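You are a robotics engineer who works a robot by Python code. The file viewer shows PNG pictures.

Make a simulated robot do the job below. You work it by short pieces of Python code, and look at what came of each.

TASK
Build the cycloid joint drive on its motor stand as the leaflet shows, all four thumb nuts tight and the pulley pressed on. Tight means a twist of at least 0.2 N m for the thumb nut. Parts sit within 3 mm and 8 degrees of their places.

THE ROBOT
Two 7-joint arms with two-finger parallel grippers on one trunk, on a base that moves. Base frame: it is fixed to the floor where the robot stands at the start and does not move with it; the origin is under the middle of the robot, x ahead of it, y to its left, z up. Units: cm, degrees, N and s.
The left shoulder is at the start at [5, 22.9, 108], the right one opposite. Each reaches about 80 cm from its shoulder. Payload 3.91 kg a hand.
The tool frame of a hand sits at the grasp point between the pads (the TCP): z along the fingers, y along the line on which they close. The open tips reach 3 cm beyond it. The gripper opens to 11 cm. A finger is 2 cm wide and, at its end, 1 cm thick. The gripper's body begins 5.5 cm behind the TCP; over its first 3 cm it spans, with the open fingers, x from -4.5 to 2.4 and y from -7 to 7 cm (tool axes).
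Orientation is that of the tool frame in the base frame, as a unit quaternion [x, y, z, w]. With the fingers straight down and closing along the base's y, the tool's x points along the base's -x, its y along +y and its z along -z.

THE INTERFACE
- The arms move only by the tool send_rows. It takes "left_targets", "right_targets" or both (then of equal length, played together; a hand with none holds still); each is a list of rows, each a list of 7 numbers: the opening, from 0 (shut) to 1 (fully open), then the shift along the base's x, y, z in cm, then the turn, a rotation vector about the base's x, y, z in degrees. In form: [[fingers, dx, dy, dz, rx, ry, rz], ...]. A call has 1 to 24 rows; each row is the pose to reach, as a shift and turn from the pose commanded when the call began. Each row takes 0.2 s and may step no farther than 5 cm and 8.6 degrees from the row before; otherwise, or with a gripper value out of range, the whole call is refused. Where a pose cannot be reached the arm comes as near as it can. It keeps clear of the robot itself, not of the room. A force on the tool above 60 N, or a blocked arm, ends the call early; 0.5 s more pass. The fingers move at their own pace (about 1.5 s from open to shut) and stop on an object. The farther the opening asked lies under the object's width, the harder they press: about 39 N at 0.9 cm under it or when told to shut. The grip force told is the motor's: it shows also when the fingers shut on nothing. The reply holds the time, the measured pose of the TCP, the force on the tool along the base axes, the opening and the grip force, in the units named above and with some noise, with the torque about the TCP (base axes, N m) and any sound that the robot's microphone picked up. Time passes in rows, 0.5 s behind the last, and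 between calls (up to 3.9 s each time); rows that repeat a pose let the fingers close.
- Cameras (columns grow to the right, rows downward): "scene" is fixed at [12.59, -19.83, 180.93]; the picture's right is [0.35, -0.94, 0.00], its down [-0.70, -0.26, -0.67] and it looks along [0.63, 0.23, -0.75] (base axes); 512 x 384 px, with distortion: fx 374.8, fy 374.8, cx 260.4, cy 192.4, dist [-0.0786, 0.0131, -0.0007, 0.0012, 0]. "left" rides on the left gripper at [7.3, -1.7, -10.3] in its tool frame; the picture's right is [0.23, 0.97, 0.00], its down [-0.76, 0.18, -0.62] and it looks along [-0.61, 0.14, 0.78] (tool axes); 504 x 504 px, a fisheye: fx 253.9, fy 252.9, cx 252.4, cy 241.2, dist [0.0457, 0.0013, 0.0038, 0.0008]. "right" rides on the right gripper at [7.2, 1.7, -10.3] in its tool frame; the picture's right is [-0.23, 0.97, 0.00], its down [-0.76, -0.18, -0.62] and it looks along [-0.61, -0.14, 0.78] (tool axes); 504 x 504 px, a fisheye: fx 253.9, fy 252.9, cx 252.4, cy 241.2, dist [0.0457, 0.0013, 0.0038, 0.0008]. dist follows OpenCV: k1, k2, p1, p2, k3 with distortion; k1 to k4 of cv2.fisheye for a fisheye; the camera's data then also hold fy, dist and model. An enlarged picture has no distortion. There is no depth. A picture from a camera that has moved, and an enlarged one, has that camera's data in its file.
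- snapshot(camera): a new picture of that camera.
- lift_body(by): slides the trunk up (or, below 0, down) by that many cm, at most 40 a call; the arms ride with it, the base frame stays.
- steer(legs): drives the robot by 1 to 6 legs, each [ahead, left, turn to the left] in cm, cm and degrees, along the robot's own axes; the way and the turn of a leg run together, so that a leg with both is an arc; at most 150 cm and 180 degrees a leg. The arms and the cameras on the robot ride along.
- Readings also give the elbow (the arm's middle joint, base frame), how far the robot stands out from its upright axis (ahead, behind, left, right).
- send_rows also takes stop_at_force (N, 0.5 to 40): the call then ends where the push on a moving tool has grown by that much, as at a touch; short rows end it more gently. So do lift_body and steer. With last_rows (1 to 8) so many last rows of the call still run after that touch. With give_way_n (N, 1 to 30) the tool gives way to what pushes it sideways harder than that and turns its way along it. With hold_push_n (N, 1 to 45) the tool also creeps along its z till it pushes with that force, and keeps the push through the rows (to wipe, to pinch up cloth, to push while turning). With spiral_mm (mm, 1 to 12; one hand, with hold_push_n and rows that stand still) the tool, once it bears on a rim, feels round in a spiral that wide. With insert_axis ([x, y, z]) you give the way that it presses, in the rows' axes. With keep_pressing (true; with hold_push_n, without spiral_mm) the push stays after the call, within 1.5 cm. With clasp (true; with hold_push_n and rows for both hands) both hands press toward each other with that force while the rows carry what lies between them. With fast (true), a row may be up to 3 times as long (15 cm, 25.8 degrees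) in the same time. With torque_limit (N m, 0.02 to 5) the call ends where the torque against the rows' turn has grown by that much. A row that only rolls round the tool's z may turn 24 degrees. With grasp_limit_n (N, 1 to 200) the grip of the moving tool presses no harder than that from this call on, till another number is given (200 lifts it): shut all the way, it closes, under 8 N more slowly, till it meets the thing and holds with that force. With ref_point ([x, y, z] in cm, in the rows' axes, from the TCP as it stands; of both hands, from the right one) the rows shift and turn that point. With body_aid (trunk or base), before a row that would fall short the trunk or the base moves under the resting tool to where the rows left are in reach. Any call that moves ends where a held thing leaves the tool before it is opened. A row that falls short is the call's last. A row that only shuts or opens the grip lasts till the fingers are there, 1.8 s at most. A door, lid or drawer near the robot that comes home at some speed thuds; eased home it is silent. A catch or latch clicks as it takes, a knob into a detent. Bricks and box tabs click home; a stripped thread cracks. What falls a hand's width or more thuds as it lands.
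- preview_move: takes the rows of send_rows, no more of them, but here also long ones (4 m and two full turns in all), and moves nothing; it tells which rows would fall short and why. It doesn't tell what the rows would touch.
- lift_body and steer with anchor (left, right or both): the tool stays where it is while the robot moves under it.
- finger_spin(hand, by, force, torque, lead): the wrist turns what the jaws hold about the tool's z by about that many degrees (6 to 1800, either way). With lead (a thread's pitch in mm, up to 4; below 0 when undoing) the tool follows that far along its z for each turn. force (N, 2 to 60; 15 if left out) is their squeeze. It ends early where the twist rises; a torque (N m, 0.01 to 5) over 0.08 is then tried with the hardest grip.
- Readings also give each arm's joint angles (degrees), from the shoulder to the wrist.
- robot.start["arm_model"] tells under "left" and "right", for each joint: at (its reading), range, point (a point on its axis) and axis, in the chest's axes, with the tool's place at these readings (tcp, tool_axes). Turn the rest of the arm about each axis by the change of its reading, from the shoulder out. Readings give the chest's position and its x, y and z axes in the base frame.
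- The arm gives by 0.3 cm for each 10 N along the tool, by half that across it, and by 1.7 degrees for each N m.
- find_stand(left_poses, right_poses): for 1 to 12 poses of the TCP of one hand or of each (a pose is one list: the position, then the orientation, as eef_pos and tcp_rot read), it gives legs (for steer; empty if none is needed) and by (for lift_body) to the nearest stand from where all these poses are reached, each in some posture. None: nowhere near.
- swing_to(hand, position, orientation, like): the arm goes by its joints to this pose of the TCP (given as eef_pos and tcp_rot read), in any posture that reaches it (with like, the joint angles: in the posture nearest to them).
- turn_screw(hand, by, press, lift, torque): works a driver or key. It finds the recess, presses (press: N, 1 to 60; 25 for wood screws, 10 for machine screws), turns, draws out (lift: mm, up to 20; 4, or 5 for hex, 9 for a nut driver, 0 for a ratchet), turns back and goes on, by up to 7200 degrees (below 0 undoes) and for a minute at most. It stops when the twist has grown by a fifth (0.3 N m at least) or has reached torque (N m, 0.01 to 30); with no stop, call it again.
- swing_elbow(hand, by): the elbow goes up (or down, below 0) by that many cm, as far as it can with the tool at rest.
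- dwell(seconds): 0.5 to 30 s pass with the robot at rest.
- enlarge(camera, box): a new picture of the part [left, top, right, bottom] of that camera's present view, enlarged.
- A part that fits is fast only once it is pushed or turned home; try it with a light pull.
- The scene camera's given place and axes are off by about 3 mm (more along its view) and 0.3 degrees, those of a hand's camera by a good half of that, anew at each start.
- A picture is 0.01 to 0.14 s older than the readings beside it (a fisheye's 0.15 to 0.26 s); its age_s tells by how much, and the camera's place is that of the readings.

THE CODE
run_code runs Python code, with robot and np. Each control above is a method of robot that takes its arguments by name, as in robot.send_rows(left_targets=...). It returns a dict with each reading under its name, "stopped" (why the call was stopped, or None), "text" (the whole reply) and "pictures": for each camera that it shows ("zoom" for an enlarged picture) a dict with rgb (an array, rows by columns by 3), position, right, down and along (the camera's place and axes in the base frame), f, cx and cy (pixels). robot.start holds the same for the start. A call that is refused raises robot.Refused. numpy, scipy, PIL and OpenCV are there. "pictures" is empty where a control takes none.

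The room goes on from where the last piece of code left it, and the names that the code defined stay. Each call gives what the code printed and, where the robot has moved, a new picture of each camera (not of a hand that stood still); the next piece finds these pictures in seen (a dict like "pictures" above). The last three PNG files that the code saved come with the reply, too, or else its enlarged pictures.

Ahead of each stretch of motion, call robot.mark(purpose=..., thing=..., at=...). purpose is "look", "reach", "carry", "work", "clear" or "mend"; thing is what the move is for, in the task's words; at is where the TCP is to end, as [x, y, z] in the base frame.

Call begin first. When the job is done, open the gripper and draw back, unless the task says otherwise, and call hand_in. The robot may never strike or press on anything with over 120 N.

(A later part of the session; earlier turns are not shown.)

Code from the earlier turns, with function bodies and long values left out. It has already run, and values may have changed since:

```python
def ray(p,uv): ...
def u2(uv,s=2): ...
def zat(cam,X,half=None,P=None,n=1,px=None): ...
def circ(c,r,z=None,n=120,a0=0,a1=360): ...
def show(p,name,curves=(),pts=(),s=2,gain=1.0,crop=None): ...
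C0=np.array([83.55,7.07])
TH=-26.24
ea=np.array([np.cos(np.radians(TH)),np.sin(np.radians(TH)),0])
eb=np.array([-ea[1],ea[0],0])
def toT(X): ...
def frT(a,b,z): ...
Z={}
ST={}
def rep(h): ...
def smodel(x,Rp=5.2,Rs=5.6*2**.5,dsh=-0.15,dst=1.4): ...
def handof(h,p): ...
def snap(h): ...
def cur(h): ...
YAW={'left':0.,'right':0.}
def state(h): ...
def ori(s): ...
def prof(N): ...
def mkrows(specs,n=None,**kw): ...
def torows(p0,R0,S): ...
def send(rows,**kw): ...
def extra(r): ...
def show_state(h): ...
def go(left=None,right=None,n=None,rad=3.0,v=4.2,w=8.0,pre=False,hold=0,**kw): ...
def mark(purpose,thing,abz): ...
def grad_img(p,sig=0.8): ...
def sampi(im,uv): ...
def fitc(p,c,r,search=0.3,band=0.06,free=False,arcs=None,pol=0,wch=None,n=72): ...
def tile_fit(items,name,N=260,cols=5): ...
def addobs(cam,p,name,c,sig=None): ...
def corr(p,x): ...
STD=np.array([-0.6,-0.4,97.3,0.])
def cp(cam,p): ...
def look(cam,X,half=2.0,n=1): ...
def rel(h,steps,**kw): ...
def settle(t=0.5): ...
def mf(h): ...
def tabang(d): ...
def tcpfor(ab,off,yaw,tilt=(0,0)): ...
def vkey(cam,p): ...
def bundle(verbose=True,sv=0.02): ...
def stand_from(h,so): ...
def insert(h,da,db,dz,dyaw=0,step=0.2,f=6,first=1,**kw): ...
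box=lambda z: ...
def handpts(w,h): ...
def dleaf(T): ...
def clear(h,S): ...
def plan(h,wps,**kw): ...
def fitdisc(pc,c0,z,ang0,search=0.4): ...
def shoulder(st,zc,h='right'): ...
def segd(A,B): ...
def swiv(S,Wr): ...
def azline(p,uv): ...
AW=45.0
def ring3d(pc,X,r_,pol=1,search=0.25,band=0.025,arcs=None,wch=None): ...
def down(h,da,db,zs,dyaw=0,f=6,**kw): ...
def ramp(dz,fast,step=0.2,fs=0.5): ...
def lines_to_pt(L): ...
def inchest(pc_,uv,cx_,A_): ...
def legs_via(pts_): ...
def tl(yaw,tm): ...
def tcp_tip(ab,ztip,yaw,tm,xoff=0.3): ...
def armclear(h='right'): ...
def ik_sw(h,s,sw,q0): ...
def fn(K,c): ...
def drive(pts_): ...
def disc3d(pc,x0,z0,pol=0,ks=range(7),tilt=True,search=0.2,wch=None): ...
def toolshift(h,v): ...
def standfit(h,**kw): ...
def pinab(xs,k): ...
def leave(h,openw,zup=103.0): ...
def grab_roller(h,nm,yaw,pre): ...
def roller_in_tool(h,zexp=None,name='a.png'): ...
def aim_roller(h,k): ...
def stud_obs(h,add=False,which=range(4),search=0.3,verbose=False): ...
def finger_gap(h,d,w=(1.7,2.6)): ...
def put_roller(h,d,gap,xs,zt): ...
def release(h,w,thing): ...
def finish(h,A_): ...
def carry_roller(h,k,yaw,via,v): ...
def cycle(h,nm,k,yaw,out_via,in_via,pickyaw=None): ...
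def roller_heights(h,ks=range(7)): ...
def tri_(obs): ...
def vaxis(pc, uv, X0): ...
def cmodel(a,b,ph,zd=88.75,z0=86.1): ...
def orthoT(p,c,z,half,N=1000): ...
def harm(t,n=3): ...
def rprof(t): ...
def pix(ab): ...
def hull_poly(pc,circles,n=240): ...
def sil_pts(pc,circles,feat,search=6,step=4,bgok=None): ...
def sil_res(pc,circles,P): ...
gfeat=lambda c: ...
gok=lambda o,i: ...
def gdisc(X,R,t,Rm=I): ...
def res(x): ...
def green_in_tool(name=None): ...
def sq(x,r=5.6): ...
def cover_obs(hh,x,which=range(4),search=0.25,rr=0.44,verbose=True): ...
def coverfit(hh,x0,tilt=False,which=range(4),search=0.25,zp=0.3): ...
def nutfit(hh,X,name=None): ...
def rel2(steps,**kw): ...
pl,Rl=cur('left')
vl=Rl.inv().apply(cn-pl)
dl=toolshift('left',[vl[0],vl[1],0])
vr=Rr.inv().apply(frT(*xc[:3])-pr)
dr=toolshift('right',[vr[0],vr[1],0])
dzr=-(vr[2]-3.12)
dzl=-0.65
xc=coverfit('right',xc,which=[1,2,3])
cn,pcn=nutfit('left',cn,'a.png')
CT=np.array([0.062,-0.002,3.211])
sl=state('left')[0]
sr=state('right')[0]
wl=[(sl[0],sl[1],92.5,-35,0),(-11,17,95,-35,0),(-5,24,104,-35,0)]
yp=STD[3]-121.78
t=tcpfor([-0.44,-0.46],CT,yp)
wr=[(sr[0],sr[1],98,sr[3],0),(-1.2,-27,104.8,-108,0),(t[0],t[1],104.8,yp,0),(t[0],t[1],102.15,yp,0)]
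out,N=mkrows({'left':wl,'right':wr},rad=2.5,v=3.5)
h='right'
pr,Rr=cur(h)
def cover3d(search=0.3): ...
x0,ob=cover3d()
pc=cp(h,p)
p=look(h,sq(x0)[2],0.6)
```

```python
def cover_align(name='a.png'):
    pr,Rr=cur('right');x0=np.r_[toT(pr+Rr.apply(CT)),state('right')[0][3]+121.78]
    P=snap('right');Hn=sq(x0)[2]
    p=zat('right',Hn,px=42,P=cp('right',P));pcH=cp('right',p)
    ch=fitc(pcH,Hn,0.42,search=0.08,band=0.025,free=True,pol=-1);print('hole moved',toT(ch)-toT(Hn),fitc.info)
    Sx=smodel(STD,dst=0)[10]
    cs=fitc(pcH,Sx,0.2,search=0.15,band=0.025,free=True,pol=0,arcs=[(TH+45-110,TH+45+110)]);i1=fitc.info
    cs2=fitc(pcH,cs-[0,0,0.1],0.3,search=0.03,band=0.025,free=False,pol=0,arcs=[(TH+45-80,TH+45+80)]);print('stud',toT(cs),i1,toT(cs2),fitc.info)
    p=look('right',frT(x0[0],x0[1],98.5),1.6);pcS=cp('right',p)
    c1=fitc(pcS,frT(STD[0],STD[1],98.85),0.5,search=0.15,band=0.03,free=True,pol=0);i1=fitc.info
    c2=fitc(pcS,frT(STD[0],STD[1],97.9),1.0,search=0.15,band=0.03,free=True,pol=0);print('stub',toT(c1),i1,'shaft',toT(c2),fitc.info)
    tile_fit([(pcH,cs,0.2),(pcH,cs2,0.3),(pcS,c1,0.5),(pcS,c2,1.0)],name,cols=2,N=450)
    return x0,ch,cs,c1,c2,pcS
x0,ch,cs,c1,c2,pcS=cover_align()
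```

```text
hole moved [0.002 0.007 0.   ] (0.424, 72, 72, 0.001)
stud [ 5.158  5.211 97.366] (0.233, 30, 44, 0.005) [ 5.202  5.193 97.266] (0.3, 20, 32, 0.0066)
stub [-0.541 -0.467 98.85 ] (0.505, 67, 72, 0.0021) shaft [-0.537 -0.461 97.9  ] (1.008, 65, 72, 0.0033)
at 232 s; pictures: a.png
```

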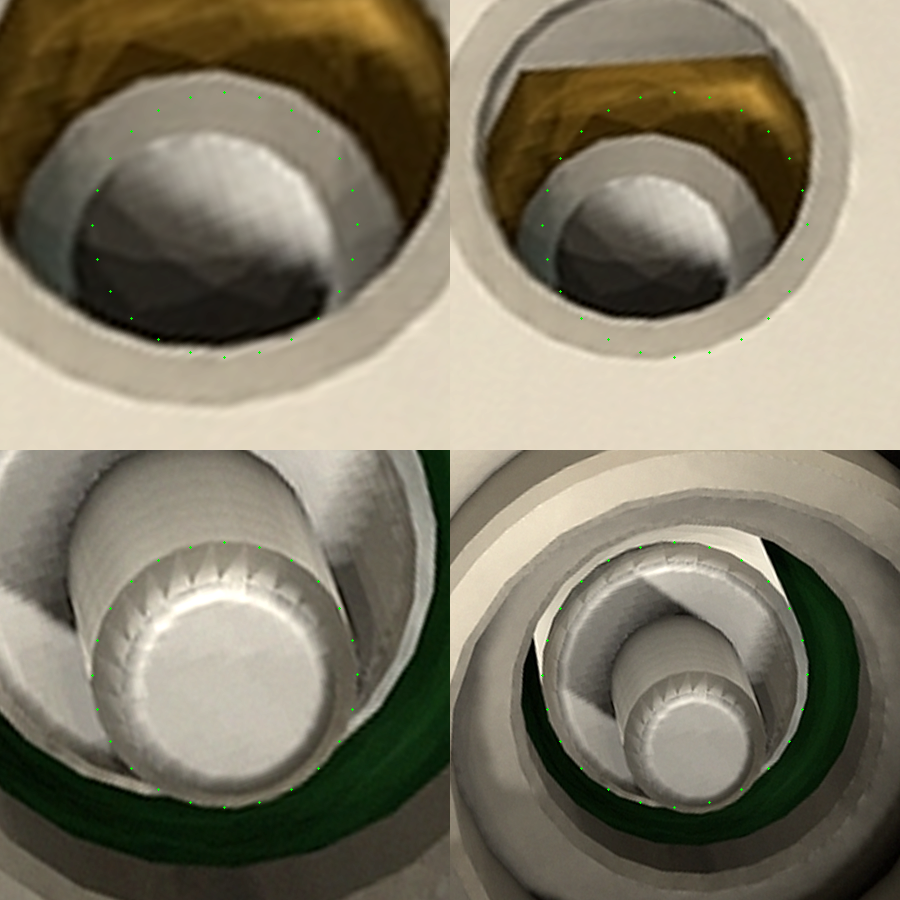

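```python
z0=state(h)[0][2]
mark("work","cover plate",(-0.53,-0.47,100.0))
r=down(h,-0.19,-0.045,[-0.1]+[-0.1+z for z in ramp(2.2,0,step=0.22)],f=6)
settle();print('went',z0-state(h)[0][2],mf(h))
x0,ob=cover3d();print(x0)
p=look(h,sq(x0)[2],0.6);show(cp(h,p),'c.png')
p=look('left',frT(-4,4,96),6);show(cp('left',p),'a.png')
```

```text
dt 2.7 stops so far: 1 | stopped in row 11 (right hand): the force on the tool changed by as much as was asked; the commanded pose now lies on the row's line, as far along as the tool got
right pos [ -0.535  -0.467 100.356] yaw -121.77 tilt [ 0.3  -0.42] w 4.26 gf 39.1 F [ 1.5  3.2 -0.7] M [0.08, -0.08, -0.06] q [  77.    8.  -93.  102. -104.   87.   37.] el [  0. -31. 121.]
went 1.7197065209805515 [ 1.53  2.41 -1.1 ]
[0.422, 0.422, 0.417] [1, 2, 3]
[-0.474 -0.392 97.147  0.012]
at 235 s; pictures: scene, right, b.png, c.png, a.png
```

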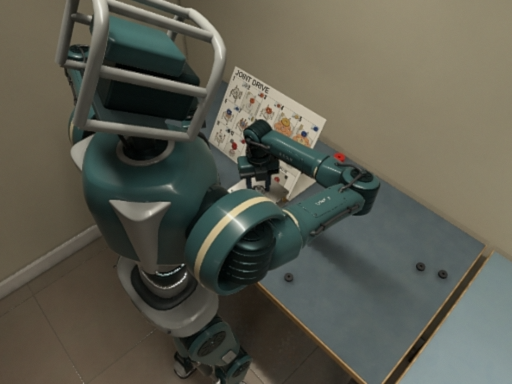

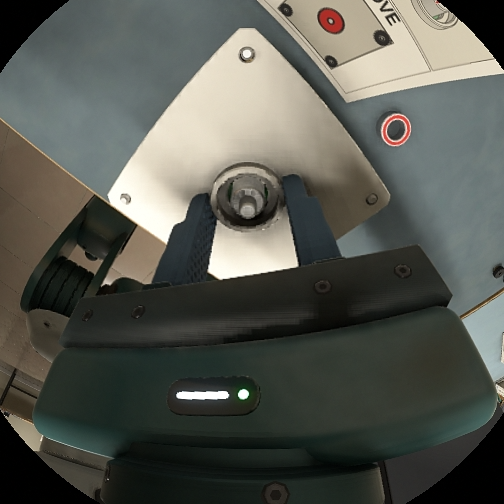

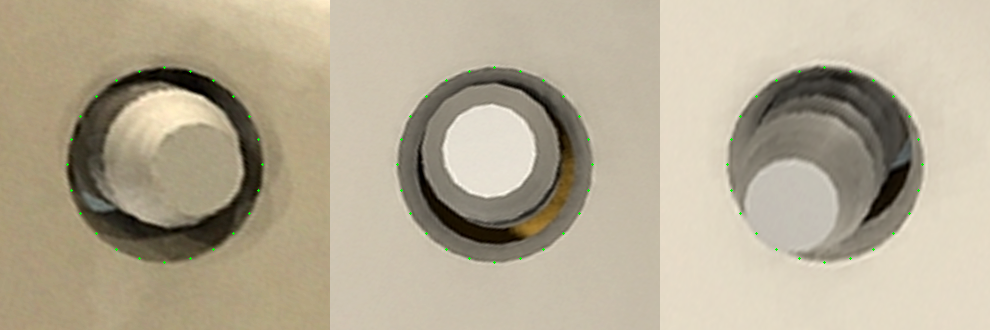

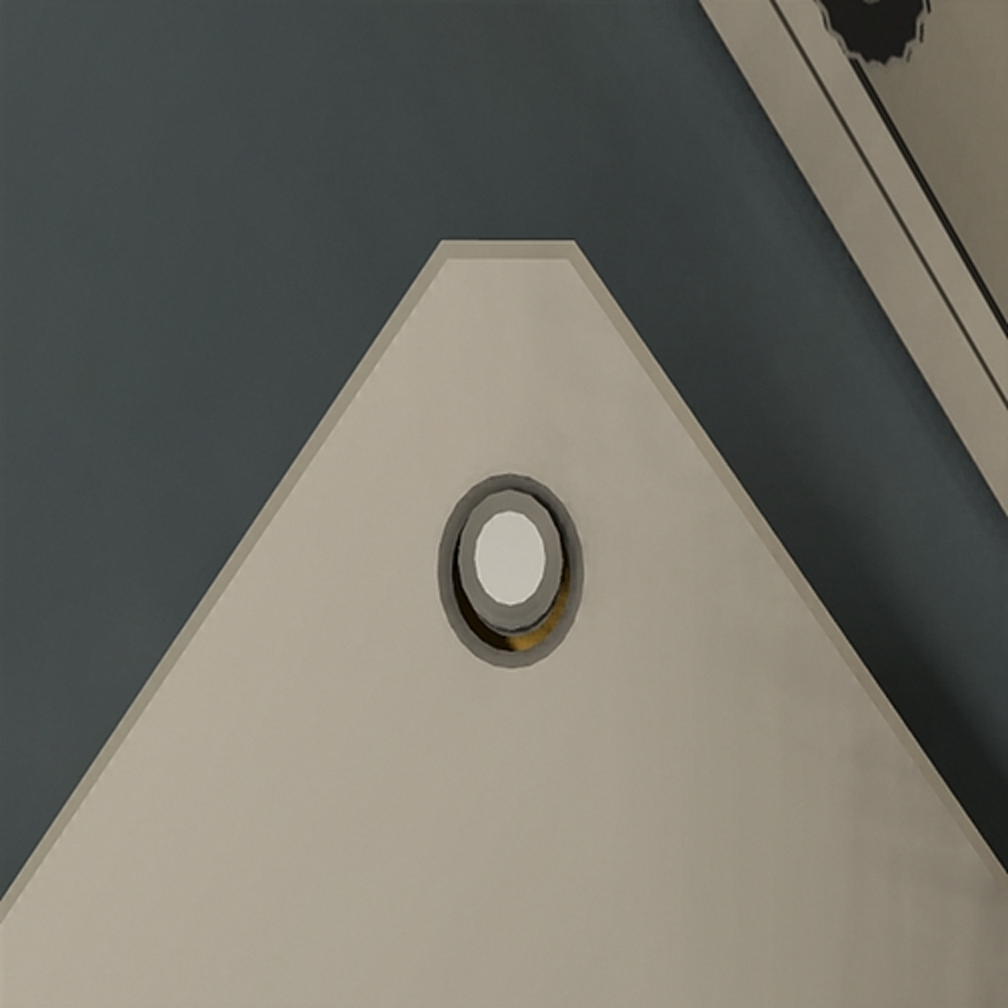

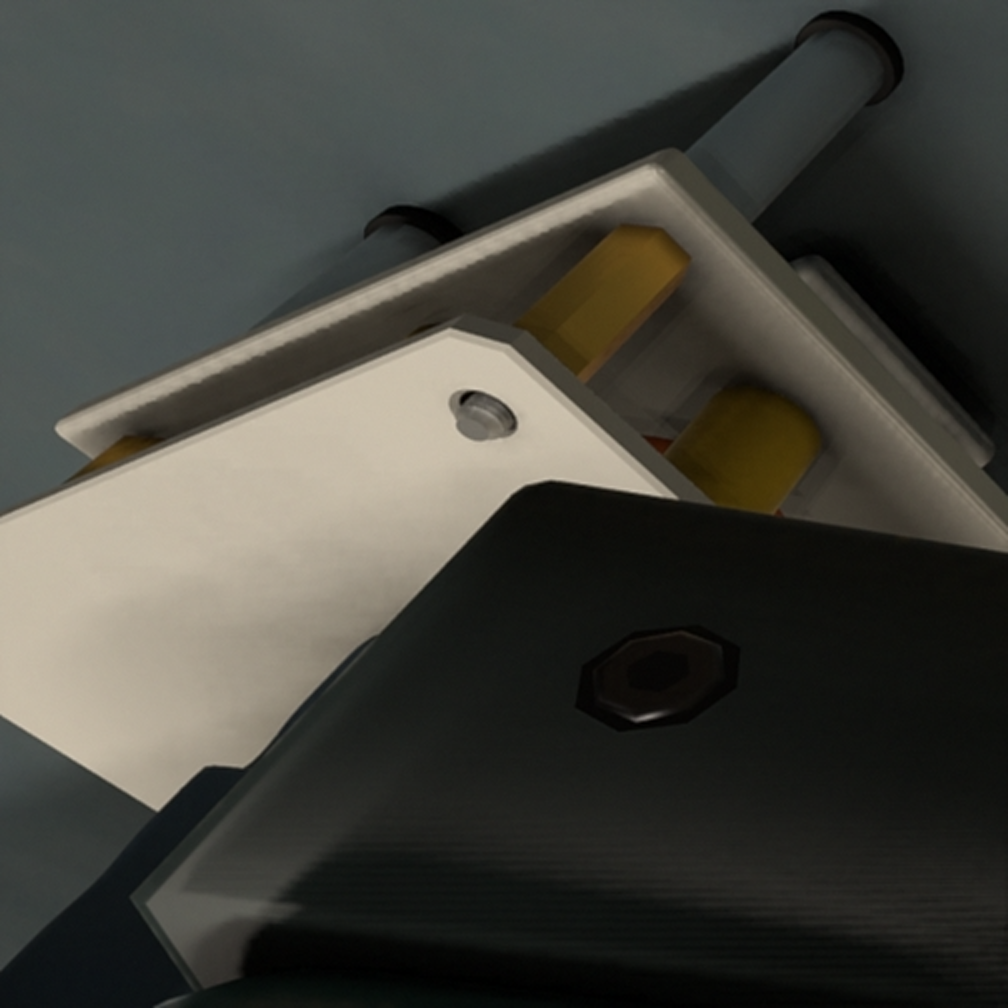

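```python
z0=state(h)[0][2]
r=down(h,0.03,0.055,[0]+ramp(0.75,0,step=0.15),f=9,dyaw=-0.1)
settle();print('went',z0-state(h)[0][2],mf(h))
x0,ob=cover3d();print(x0)
p=look('left',frT(-4,4,96),6);show(cp('left',p),'a.png')
```

```text
dt 1.6 stops so far: 1
right pos [-0.516 -0.429 99.936] yaw -121.66 tilt [0.04 0.2 ] w 4.26 gf 38.9 F [2.6 0.4 6.3] M [0.2, 0.21, -0.01] q [  76.    8.  -94.  101. -104.   87.   36.] el [ -0. -31. 121.]
went 0.4232747065560716 [2.29 0.86 6.6 ]
[0.421, 0.421, 0.421] [1, 2, 3]
[-0.503 -0.375 96.723  0.118]
at 237 s; pictures: scene, right, b.png, a.png
```

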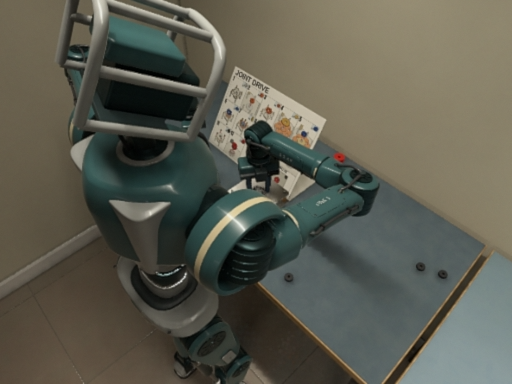

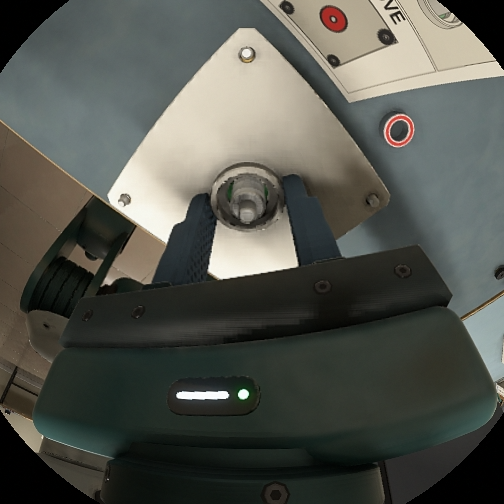

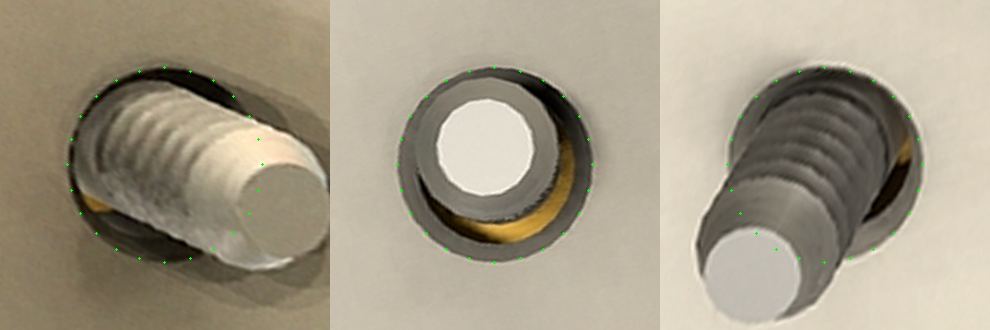

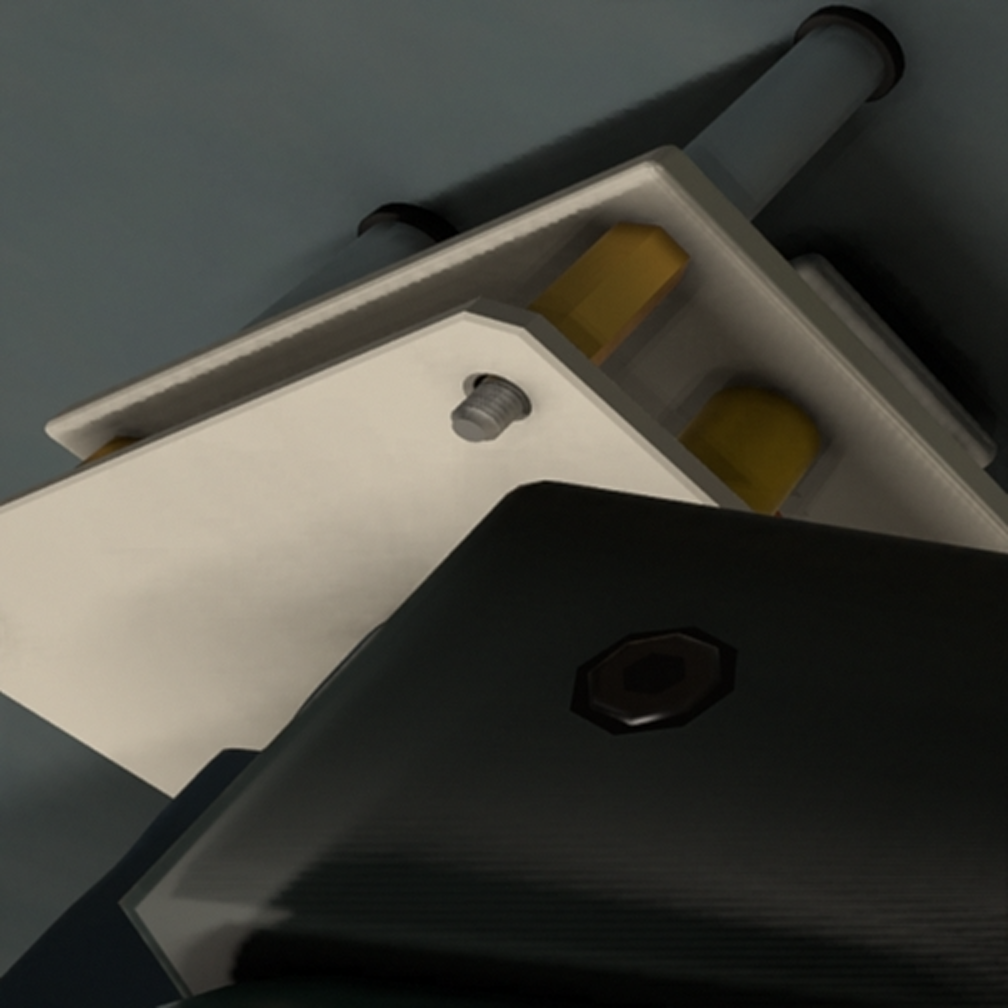

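```python
release(h,5.2,"cover plate");settle()
xs=standfit(h,verbose=True)
xc=coverfit(h,np.r_[xs[:2],xs[2]-0.65,xs[3]],which=[1,2,3],search=0.08,zp=0.05)
print('cover top under stud top',xs[2]-xc[2],xc[:2]-xs[:2])
BE=frT(12.2,-8.4,86.8)
p=look(h,BE,2.2);pcB=cp(h,p);Rb1=p;print(toT(pcB['position']))
show(pcB,'a.png',curves=[circ(BE,1.6),circ(BE,1.0)])
show(cp('scene',Z['bear']),'c.png')
```

```text
dt 1.0 stops so far: 1
right pos [-0.521 -0.444 99.927] yaw -121.66 tilt [0.04 0.2 ] w 5.19 gf 0.1 F [ 0.7 -0.3 -0.4] M [-0.04, -0.02, -0.03] q [  76.    8.  -94.  101. -104.   87.   36.] el [ -0. -31. 121.]
stud 1 [-0.057  0.047  0.   ] (0.196, 50, 72, 0.0028) True
stud 2 [-0.06   0.087  0.   ] (0.199, 72, 72, 0.0009) True
stud 3 [-0.111  0.089  0.   ] (0.197, 48, 72, 0.0016) True
stand [-0.47  -0.336 97.418  0.187] studs [1, 2, 3] res 0.16
hole 1 [-0.031  0.013  0.   ] (0.42, 52, 72, 0.0016) True
hole 2 [-0.033 -0.036  0.   ] (0.42, 72, 72, 0.001) True
hole 3 [ 0.002 -0.036  0.   ] (0.42, 58, 72, 0.0016) True
cover [-0.503 -0.369 96.718  0.205] [1, 2, 3] res 0.18
cover top under stud top 0.6999688629700671 [-0.032 -0.033]
[  4.871   4.613 110.19 ]
at 239 s; pictures: scene, right, b.png, a.png, c.png
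```

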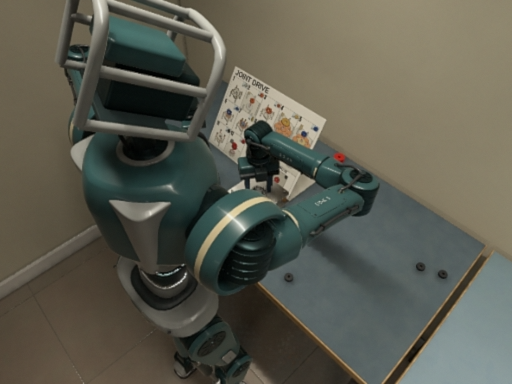

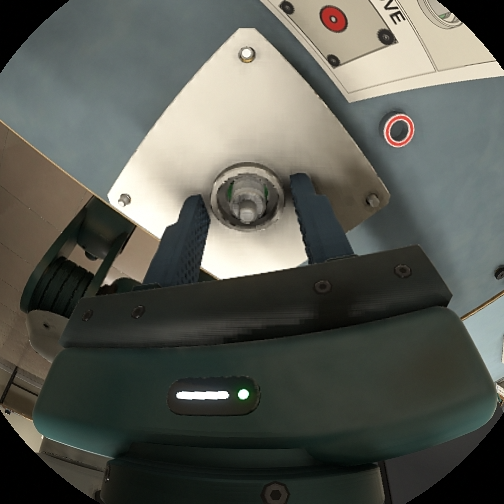

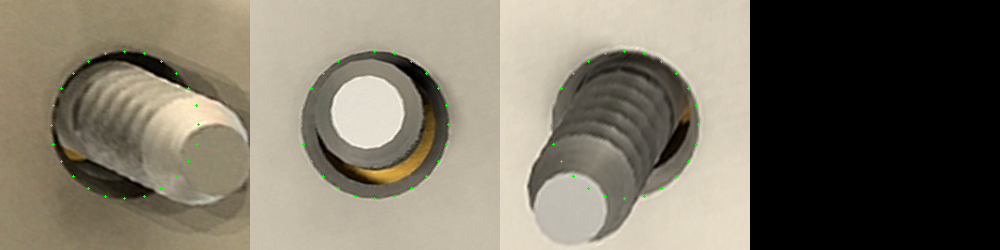

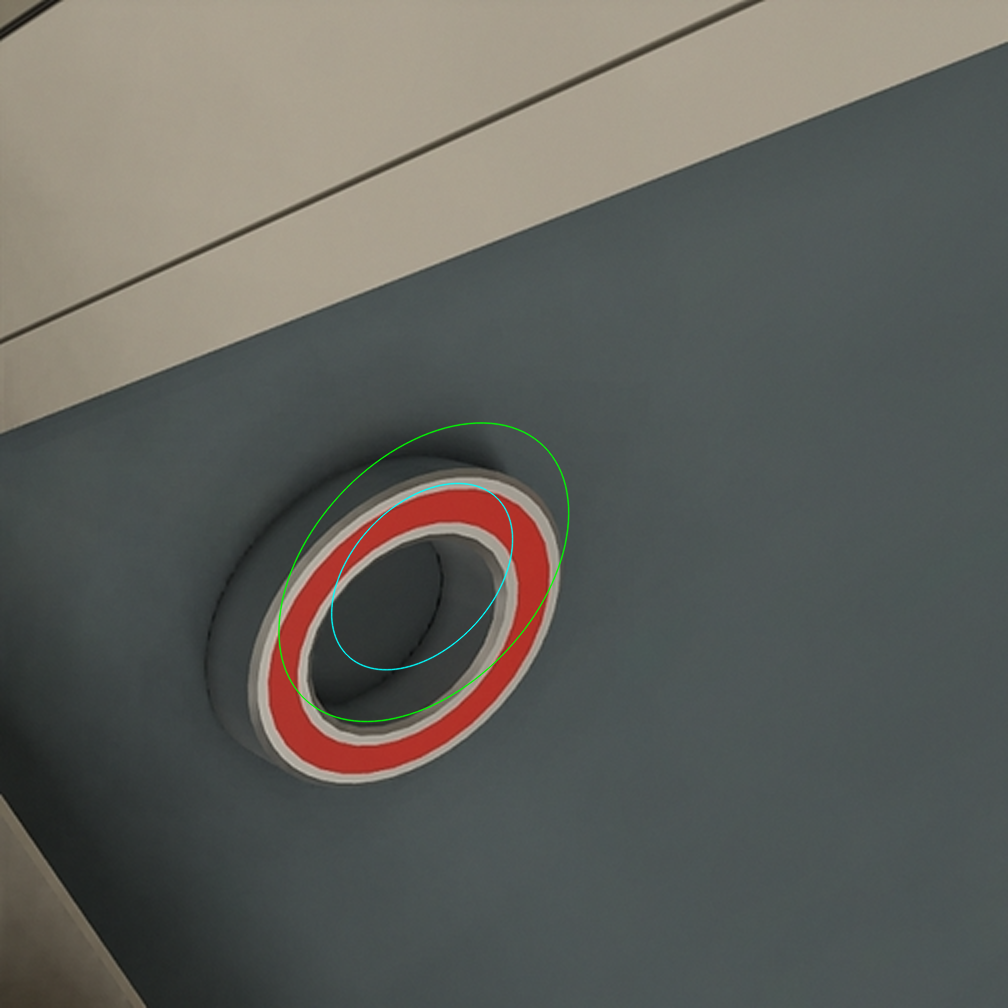

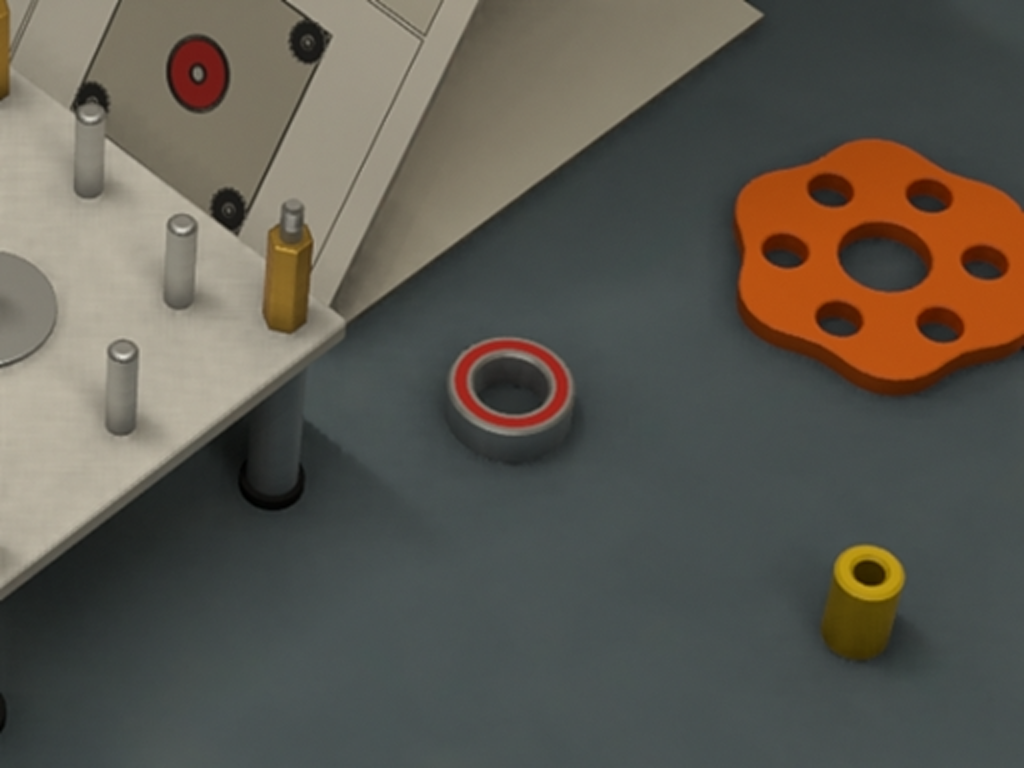

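```python
pS=cp('scene',Z['bear'])
for z in(87.1,87.3,87.5):
    o=[]
    for pc_ in(pcB,pS):
        c=fitc(pc_,frT(11.5,-8.25,z),1.43,search=0.7,band=0.05,free=True,wch=[1,-0.5,-0.5]);o.append((np.round(toT(c)[:2],2),fitc.info))
    print(z,o)
```

```text
87.1 [(array([11.73, -8.75]), (1.562, 72, 72, 0.0018)), (array([11.9 , -8.65]), (1.43, 0, 72, None))]
87.3 [(array([11.67, -8.64]), (1.548, 72, 72, 0.0016)), (array([11.75, -8.72]), (1.43, 0, 72, None))]
87.5 [(array([11.61, -8.52]), (1.534, 72, 72, 0.0017)), (array([11.63, -8.84]), (1.43, 2, 72, None))]
at 239 s; pictures: none, as the robot has not moved
```

```python
for pc_ in(pS,):
    c=fitc(pc_,frT(11.75,-8.7,87.3),1.55,search=0.2,band=0.05,free=True,wch=[1,-0.5,-0.5]);print(toT(c),fitc.info)
BEA=np.array([11.69,-8.67,87.3])
def hand_dense(w,hh,full=True):
    P=[];sy=1 if hh=='right' else -1
    for z in np.arange(-5.5,3.1,0.85):
        th=1.0 if z>0.8 else 2.0
        for x in(-1.1,0,1.1):
            for s_ in(-1,1): P+=[(x,s_*w/2,z),(x,s_*(w/2+th),z)]
    for z in np.arange(-5.5,-11.1,-0.9):
        for y in np.linspace(-6.6,6.6,23): P+=[(2.4,y,z),(-4.5 if(full or abs(y)<=3.1) else -2.4,y,z)]
        for x in np.linspace(-4.5 if full else -2.4,2.4,8): P+=[(x,6.6,z),(x,-6.6,z)]
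    for x in np.linspace(-4.5,2.4,8):
        for y in np.linspace(-6.6,6.6,15):
            if full or abs(y)<=3.1 or x>=-2.4: P.append((x,y,-5.5))
    for z in np.arange(-12,-26,-1.5):
        for a_ in np.radians(np.arange(0,360,15)): P.append((4.8*np.cos(a_),4.8*np.sin(a_),z))
    for x in np.linspace(4,10,7):
        for y in np.linspace(-0.5,4,5):
            for z in(-9.3,-11,-13.3): P.append((x,sy*y,z))
    return np.array(P,float)
def dstand(T):
    c=STD[:2];q=np.abs(T[:,:2]-c)-6.8
    d=np.sqrt((np.clip(q,0,None)**2).sum(1)+np.clip(T[:,2]-96.75,0,None)**2)
    q=np.abs(T[:,:2]-c)-5.6;d2=np.sqrt(np.clip(np.hypot(*q.T)-0.3,0,None)**2+np.clip(T[:,2]-97.45,0,None)**2)
    d3=np.sqrt(np.clip(np.hypot(*(T[:,:2]-c).T)-2.2,0,None)**2+np.clip(T[:,2]-99.1,0,None)**2)
    return np.minimum(np.minimum(d,d2),d3)
def toTv(X): X=X-np.r_[C0,0];return np.c_[X@ea,X@eb,X[:,2]]
out=[]
for full in(True,False):
  HP=hand_dense(4.6,'right',full)
  for tm in(-12,-6,0,6,12):
    row=[]
    for yw in range(-250,90,10):
        ta,tb=tl(yw,tm);Rm=ori([0,0,0,yw,0,ta,tb])
        tcp=frT(BEA[0],BEA[1],86.9)-Rm.apply([0,0,3]);T=toTv(tcp+Rm.apply(HP))
        row.append((round(min(dleaf(T).min(),dstand(T).min()),1),yw,round(dleaf(T).min(),1),round(dstand(T).min(),1)))
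    print(full,tm,[tuple(float(x) for x in r_) for r_ in sorted(row)[::-1][:5]])
```

```text
[11.766 -8.717 87.3  ] (1.535, 72, 72, 0.0064)
True -12 [(2.4, -70.0, 2.6, 2.4), (1.8, -80.0, 2.3, 1.8), (1.6, -60.0, 1.6, 2.9), (0.9, -90.0, 1.7, 0.9), (0.5, -50.0, 0.5, 3.4)]
True -6 [(1.4, -70.0, 1.4, 1.7), (0.9, -80.0, 2.0, 0.9), (0.4, -60.0, 0.4, 2.4), (0.1, -30.0, 0.1, 2.5), (0.1, -40.0, 0.1, 2.9)]
True 0 [(0.5, -180.0, 0.5, 0.8), (0.3, -70.0, 0.3, 0.8), (0.1, 20.0, 0.1, 0.8), (0.1, 0.0, 0.1, 1.8), (0.1, -60.0, 0.1, 1.5)]
True 6 [(0.5, 10.0, 0.5, 0.8), (0.3, -170.0, 0.3, 0.6), (0.2, 0.0, 0.2, 1.2), (0.2, -40.0, 0.2, 1.3), (0.1, -30.0, 0.1, 1.1)]
True 12 [(0.6, -250.0, 0.6, 0.6), (0.1, 0.0, 0.5, 0.1), (0.1, -230.0, 0.1, 1.9), (0.0, 80.0, 2.6, 0.0), (0.0, 70.0, 2.9, 0.0)]
False -12 [(2.4, -70.0, 2.6, 2.4), (1.8, -80.0, 2.3, 1.8), (1.6, -60.0, 1.6, 2.9), (0.9, -90.0, 1.7, 0.9), (0.5, -50.0, 0.5, 3.4)]
False -6 [(1.4, -70.0, 1.4, 1.7), (0.9, -80.0, 2.0, 0.9), (0.4, -60.0, 0.4, 2.4), (0.3, 10.0, 0.3, 2.4), (0.1, 30.0, 0.1, 0.7)]
False 0 [(0.5, 0.0, 0.5, 1.8), (0.5, -180.0, 0.5, 0.8), (0.4, 20.0, 0.4, 0.8), (0.4, 10.0, 0.4, 1.8), (0.3, -70.0, 0.3, 0.8)]
False 6 [(1.3, -250.0, 1.4, 1.3), (0.5, 10.0, 0.5, 0.8), (0.5, 0.0, 0.5, 1.2), (0.4, -10.0, 0.4, 0.7), (0.4, -240.0, 0.4, 0.9)]
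False 12 [(1.6, -250.0, 1.9, 1.6), (1.5, -240.0, 1.6, 1.5), (0.5, -230.0, 0.5, 1.9), (0.1, 0.0, 0.5, 0.1), (0.1, -150.0, 0.1, 1.5)]
at 239 s; pictures: none, as the robot has not moved
```

```python
def plan2(hh,wps,full=True,**kw):
    out,N=mkrows({hh:wps},**kw);S=out[hh][2];S=np.vstack([state(hh)[0],S]);S2=np.vstack([S[i]+(S[i+1]-S[i])*f for i in range(len(S)-1) for f in(0.5,1)])
    m=[]
    for s in S2:
        T=toTv(frT(*s[:3])+ori(s).apply(hand_dense(max(s[4],0) if s[4]>0 else ST[hh+'_width'],hh,full)));m.append((dleaf(T).min(),dstand(T).min(),AW-T[:,0].max()))
    m=np.array(m).reshape(-1,2,3).min(1);print('leaflet',m[:,0].round(1),'\nstand',m[:,1].round(1),'\nwall',m[:,2].min().round(1));go(**{hh:wps},pre=True,**kw)
for yw in(-74,-72,-70,-68):
    ta,tb=tl(yw,-7);Rm=ori([0,0,0,yw,0,ta,tb]);tcp=frT(BEA[0],BEA[1],86.85)-Rm.apply([0,0,3]);T=toTv(tcp+Rm.apply(hand_dense(4.8,'right')));print(yw,dleaf(T).min().round(2),dstand(T).min().round(2))
YB=-72;ta,tb=tl(YB,-7);Rm=ori([0,0,0,YB,0,ta,tb])
def tipat(X,up=0): return toT(frT(*X)-Rm.apply([0,0,3+up]))
G0=tipat([BEA[0],BEA[1],86.85],1.1);G1=tipat([BEA[0],BEA[1],86.85],12)
sr=state('right')[0]
wr=[(sr[0],sr[1],104.2,sr[3],5.2),(6,-8,104.0,-90,5.0,ta*0.6,tb*0.6),(G1[0],G1[1],G1[2],YB,5.0,ta,tb),(G0[0],G0[1],G0[2],YB,5.0,ta,tb)]
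plan2('right',wr,rad=2.5,v=3.8)
```

```text
-74 2.1 1.51
-72 1.88 1.67
-70 1.66 1.84
-68 1.44 1.99
leaflet [11.2 11.9 11.8 10.5  9.2  8.1  6.7  5.   3.7  2.4  1.9  1.9  1.9] 
stand [0.3 0.4 1.5 2.1 2.1 3.1 3.3 3.3 3.  3.  2.7 2.1 1.8] 
wall 24.9
N 13 every row is in reach
at 239 s; pictures: scene
```

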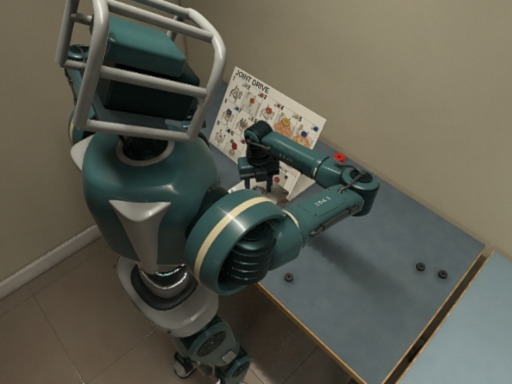

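```python
mark("reach","bearing",tuple(tipat([BEA[0],BEA[1],86.85])))
go(right=wr,rad=2.5,v=3.8);settle();print(mf('right'))
def bearfit(X,name=None,r0=1.545):
    p=look('right',X,2.3);pc=cp('right',p)
    c=fitc(pc,X,r0,search=0.4,band=0.04,free=True,wch=[1,-0.5,-0.5]);i1=fitc.info
    c2=fitc(pc,c,1.21,search=0.05,band=0.08,free=True,wch=[-1,0.5,0.5]);i2=fitc.info
    p0,R0=cur('right');print('bearing',toT(c),i1,toT(c2),i2,'in tool',R0.inv().apply(c-p0))
    if name: show(pc,name,curves=[circ(c,i1[0]),circ(c-[0,0,1.2],1.72)],gain=1.2)
    return c,pc
cb,pcb=bearfit(frT(*BEA),'a.png');Rb2=pcb
```

```text
>> right joints allow a turn about the tool's z of: [220.0, -120.0] | stops so far: 1
right pos [11.865 -9.231 90.66 ] yaw -72.11 tilt [6.67 1.63] w 4.97 gf 0.2 F [ 0.4 -0.6  0.8] M [0.01, -0.01, 0.04] q [  69.   19.  -94.   79. -103.   71.  -46.] el [ -2. -37. 117.]
[ 0.31 -0.23 -0.03]
bearing [11.693 -8.764 87.3  ] (1.55, 72, 72, 0.0017) [11.693 -8.765 87.3  ] (1.22, 72, 72, 0.0012) in tool [ 0.099 -0.042  3.425]
at 242 s; pictures: scene, right, a.png
```

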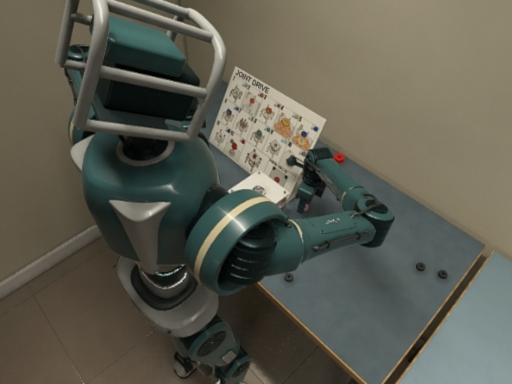

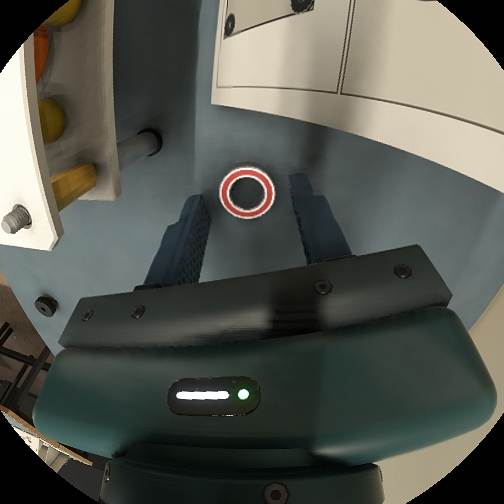

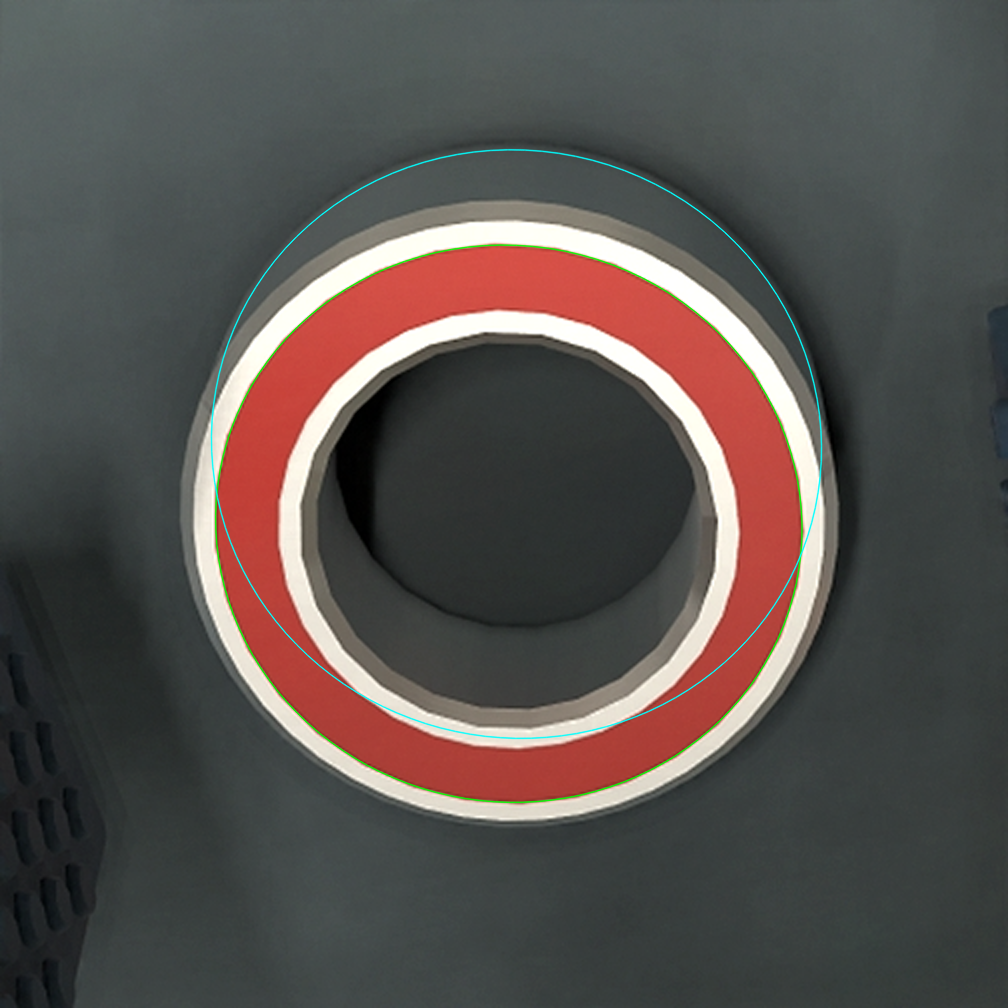

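```python
d_=ray(pcb,u2((515,627)));o=pcb['position'];ts=np.linspace(10,20,2001);Pp=o+ts[:,None]*d_;rr_=np.hypot(*(Pp[:,:2]-cb[:2]).T)
k=np.where(rr_<1.03)[0].max();print('bore bottom edge z',Pp[k,2])
p0,R0=cur('right');v=R0.inv().apply(cb-p0)
d=toolshift('right',[v[0]-0.05,v[1],v[2]-2.53]);print(d)
r=rel('right',[(4.5,d[0]*0.6,d[1]*0.6,d[2]*0.6),(4.1,*d),(4.1,*d),(0,*d)])
settle();print(mf('right'))
cb,pcb=bearfit(cb,'a.png')
```

```text
bore bottom edge z 86.06026982898757
[-0.08   0.138 -0.883]
dt 1.2 stops so far: 1
right pos [11.77  -9.128 89.805] yaw -72.21 tilt [6.63 1.6 ] w 3.38 gf 38.8 F [-0.1 -0.6  0.2] M [0.02, -0.01, -0.01] q [  68.   19.  -94.   78. -104.   70.  -46.] el [ -2. -36. 117.]
[-0.21 -0.03 -0.16]
bearing [11.69  -8.819 87.3  ] (1.557, 72, 72, 0.0019) [11.691 -8.82  87.3  ] (1.225, 72, 72, 0.0009) in tool [ 0.009 -0.002  2.524]
at 244 s; pictures: scene, right, a.png
```

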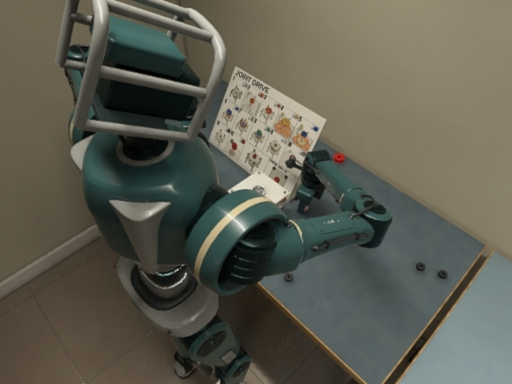

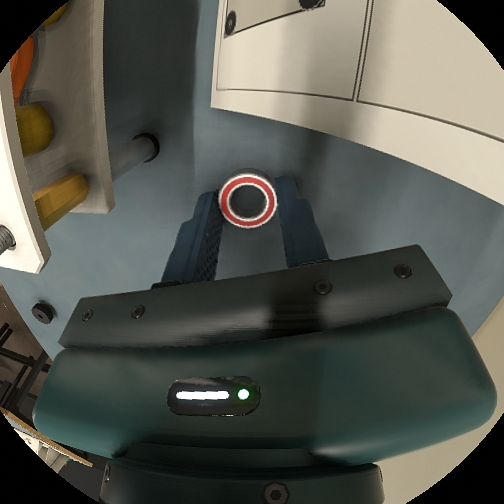

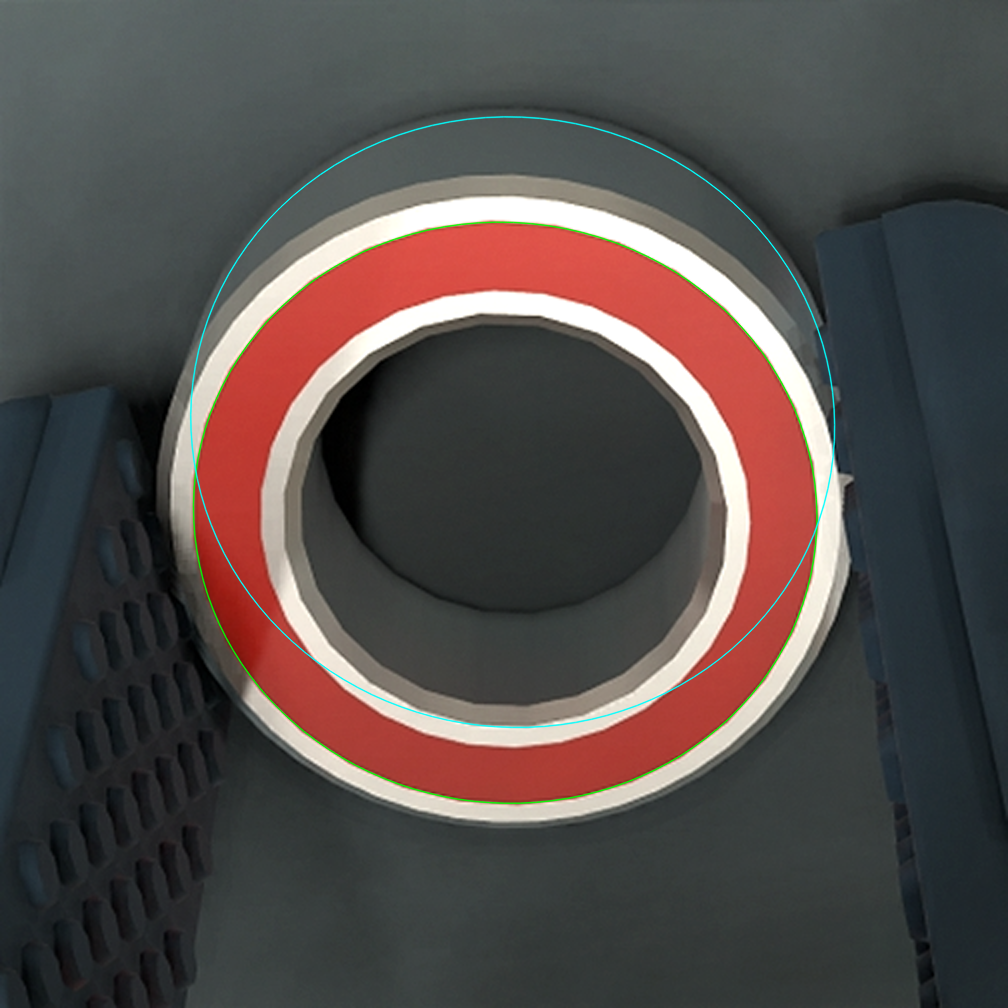

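```python
BT=np.array([0.01,0,2.524])
def bat(a,b,ztop): return toT(frT(a,b,ztop)-Rm.apply(BT))
sr=state('right')[0]
U=toT(frT(*sr[:3])-Rm.apply([0,0,14.2]));H1=bat(-0.47,-0.38,101.9);H0=bat(-0.47,-0.38,99.85)
wr=[(U[0],U[1],U[2],YB,0,ta,tb),(H1[0],H1[1],H1[2],YB,0,ta,tb),(H0[0],H0[1],H0[2],YB,0,ta,tb)]
print(U,H1,H0);plan2('right',wr,rad=2.0,v=3.5)
out,N=mkrows({'right':wr},rad=2.0,v=3.5);print(out['right'][2][:,:3].round(1))
```

```text
[ 12.301 -10.764 103.899] [ -0.372  -0.682 104.404] [ -0.372  -0.682 102.354]
leaflet [ 2.   2.   2.   2.5  3.7  5.1  6.2  7.7  9.7 11.4 12.5 12.2] 
stand [1.8 2.1 2.9 3.3 3.8 4.5 3.8 3.7 2.3 2.1 1.1 0.1] 
wall 24.7
N 12 every row is in reach
[[ 11.8  -9.2  90.7]
 [ 11.9  -9.4  92.6]
 [ 12.   -9.8  95.4]
 [ 12.1 -10.2  98.7]
 [ 12.2 -10.5 102. ]
 [ 10.6  -9.4 104. ]
 [  8.   -7.4 104.1]
 [  5.4  -5.3 104.2]
 [  2.8  -3.2 104.3]
 [  0.6  -1.5 104.3]
 [ -0.4  -0.7 103.3]
 [ -0.4  -0.7 102.4]]
at 244 s; pictures: scene
```

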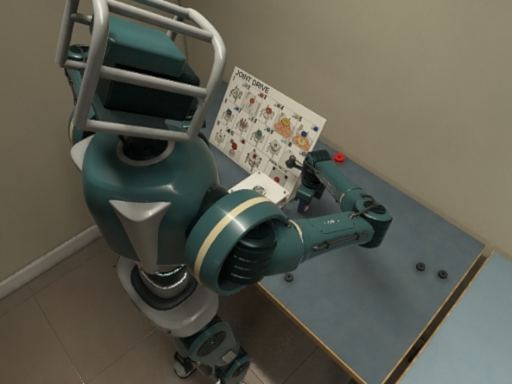

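```python
mark("carry","bearing",tuple(bat(-0.47,-0.38,98.0)))
go(right=wr,rad=2.0,v=3.5);settle();print(mf('right'))
h='right'
def held_ring(X,r_,wch,name=None):
    """6-dof-ish: centre and tilt of the held ring from its two red edges"""
    pass
p0,R0=cur(h);cb,pcb=bearfit(p0+R0.apply(BT),'a.png')
xs=standfit(h,verbose=True)
p=look(h,frT(xs[0],xs[1],98.9),1.3);pcS=cp(h,p)
c1=fitc(pcS,frT(xs[0],xs[1],xs[2]+1.55),0.5,search=0.15,band=0.03,free=True,pol=0);print('stub',toT(c1),fitc.info)
show(pcS,'c.png',curves=[circ(c1,0.5)])
print('offset',xs[:2]-toT(cb)[:2],'bearing top over stud top',toT(cb)[2]-xs[2])
```

```text
>> right joints allow a turn about the tool's z of: [200.0, -150.0] | stops so far: 1
right pos [ -0.383  -0.714 102.375] yaw -72.22 tilt [7.07 2.44] w 3.38 gf 38.6 F [-0.2  0.4  0. ] M [0.02, 0.03, -0.02] q [  78.   13.  -91.  104. -100.   82.  -15.] el [ -0. -33. 122.]
[-0.1  -0.05 -0.21]
bearing [-0.524 -0.394 99.865] (1.553, 72, 72, 0.0036) [-0.521 -0.394 99.865] (1.221, 72, 72, 0.0027) in tool [ 0.016 -0.008  2.525]
stud 0 [-0.065  0.142  0.   ] (0.208, 54, 72, 0.0069) False
stud 1 [-0.283 -0.11   0.   ] (0.193, 34, 72, 0.0091) False
stud 2 [-0.04  -0.015  0.   ] (0.198, 72, 72, 0.0008) True
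stud 3 [-0.017  0.005  0.   ] (0.199, 72, 72, 0.0007) True
stand [-0.448 -0.428 97.332  0.075] studs [2, 3] res 0.03
stub [-0.373 -0.533 98.882] (0.489, 52, 72, 0.0098)
offset [ 0.075 -0.034] bearing top over stud top 2.533633637679202
at 247 s; pictures: scene, right, a.png, c.png
```

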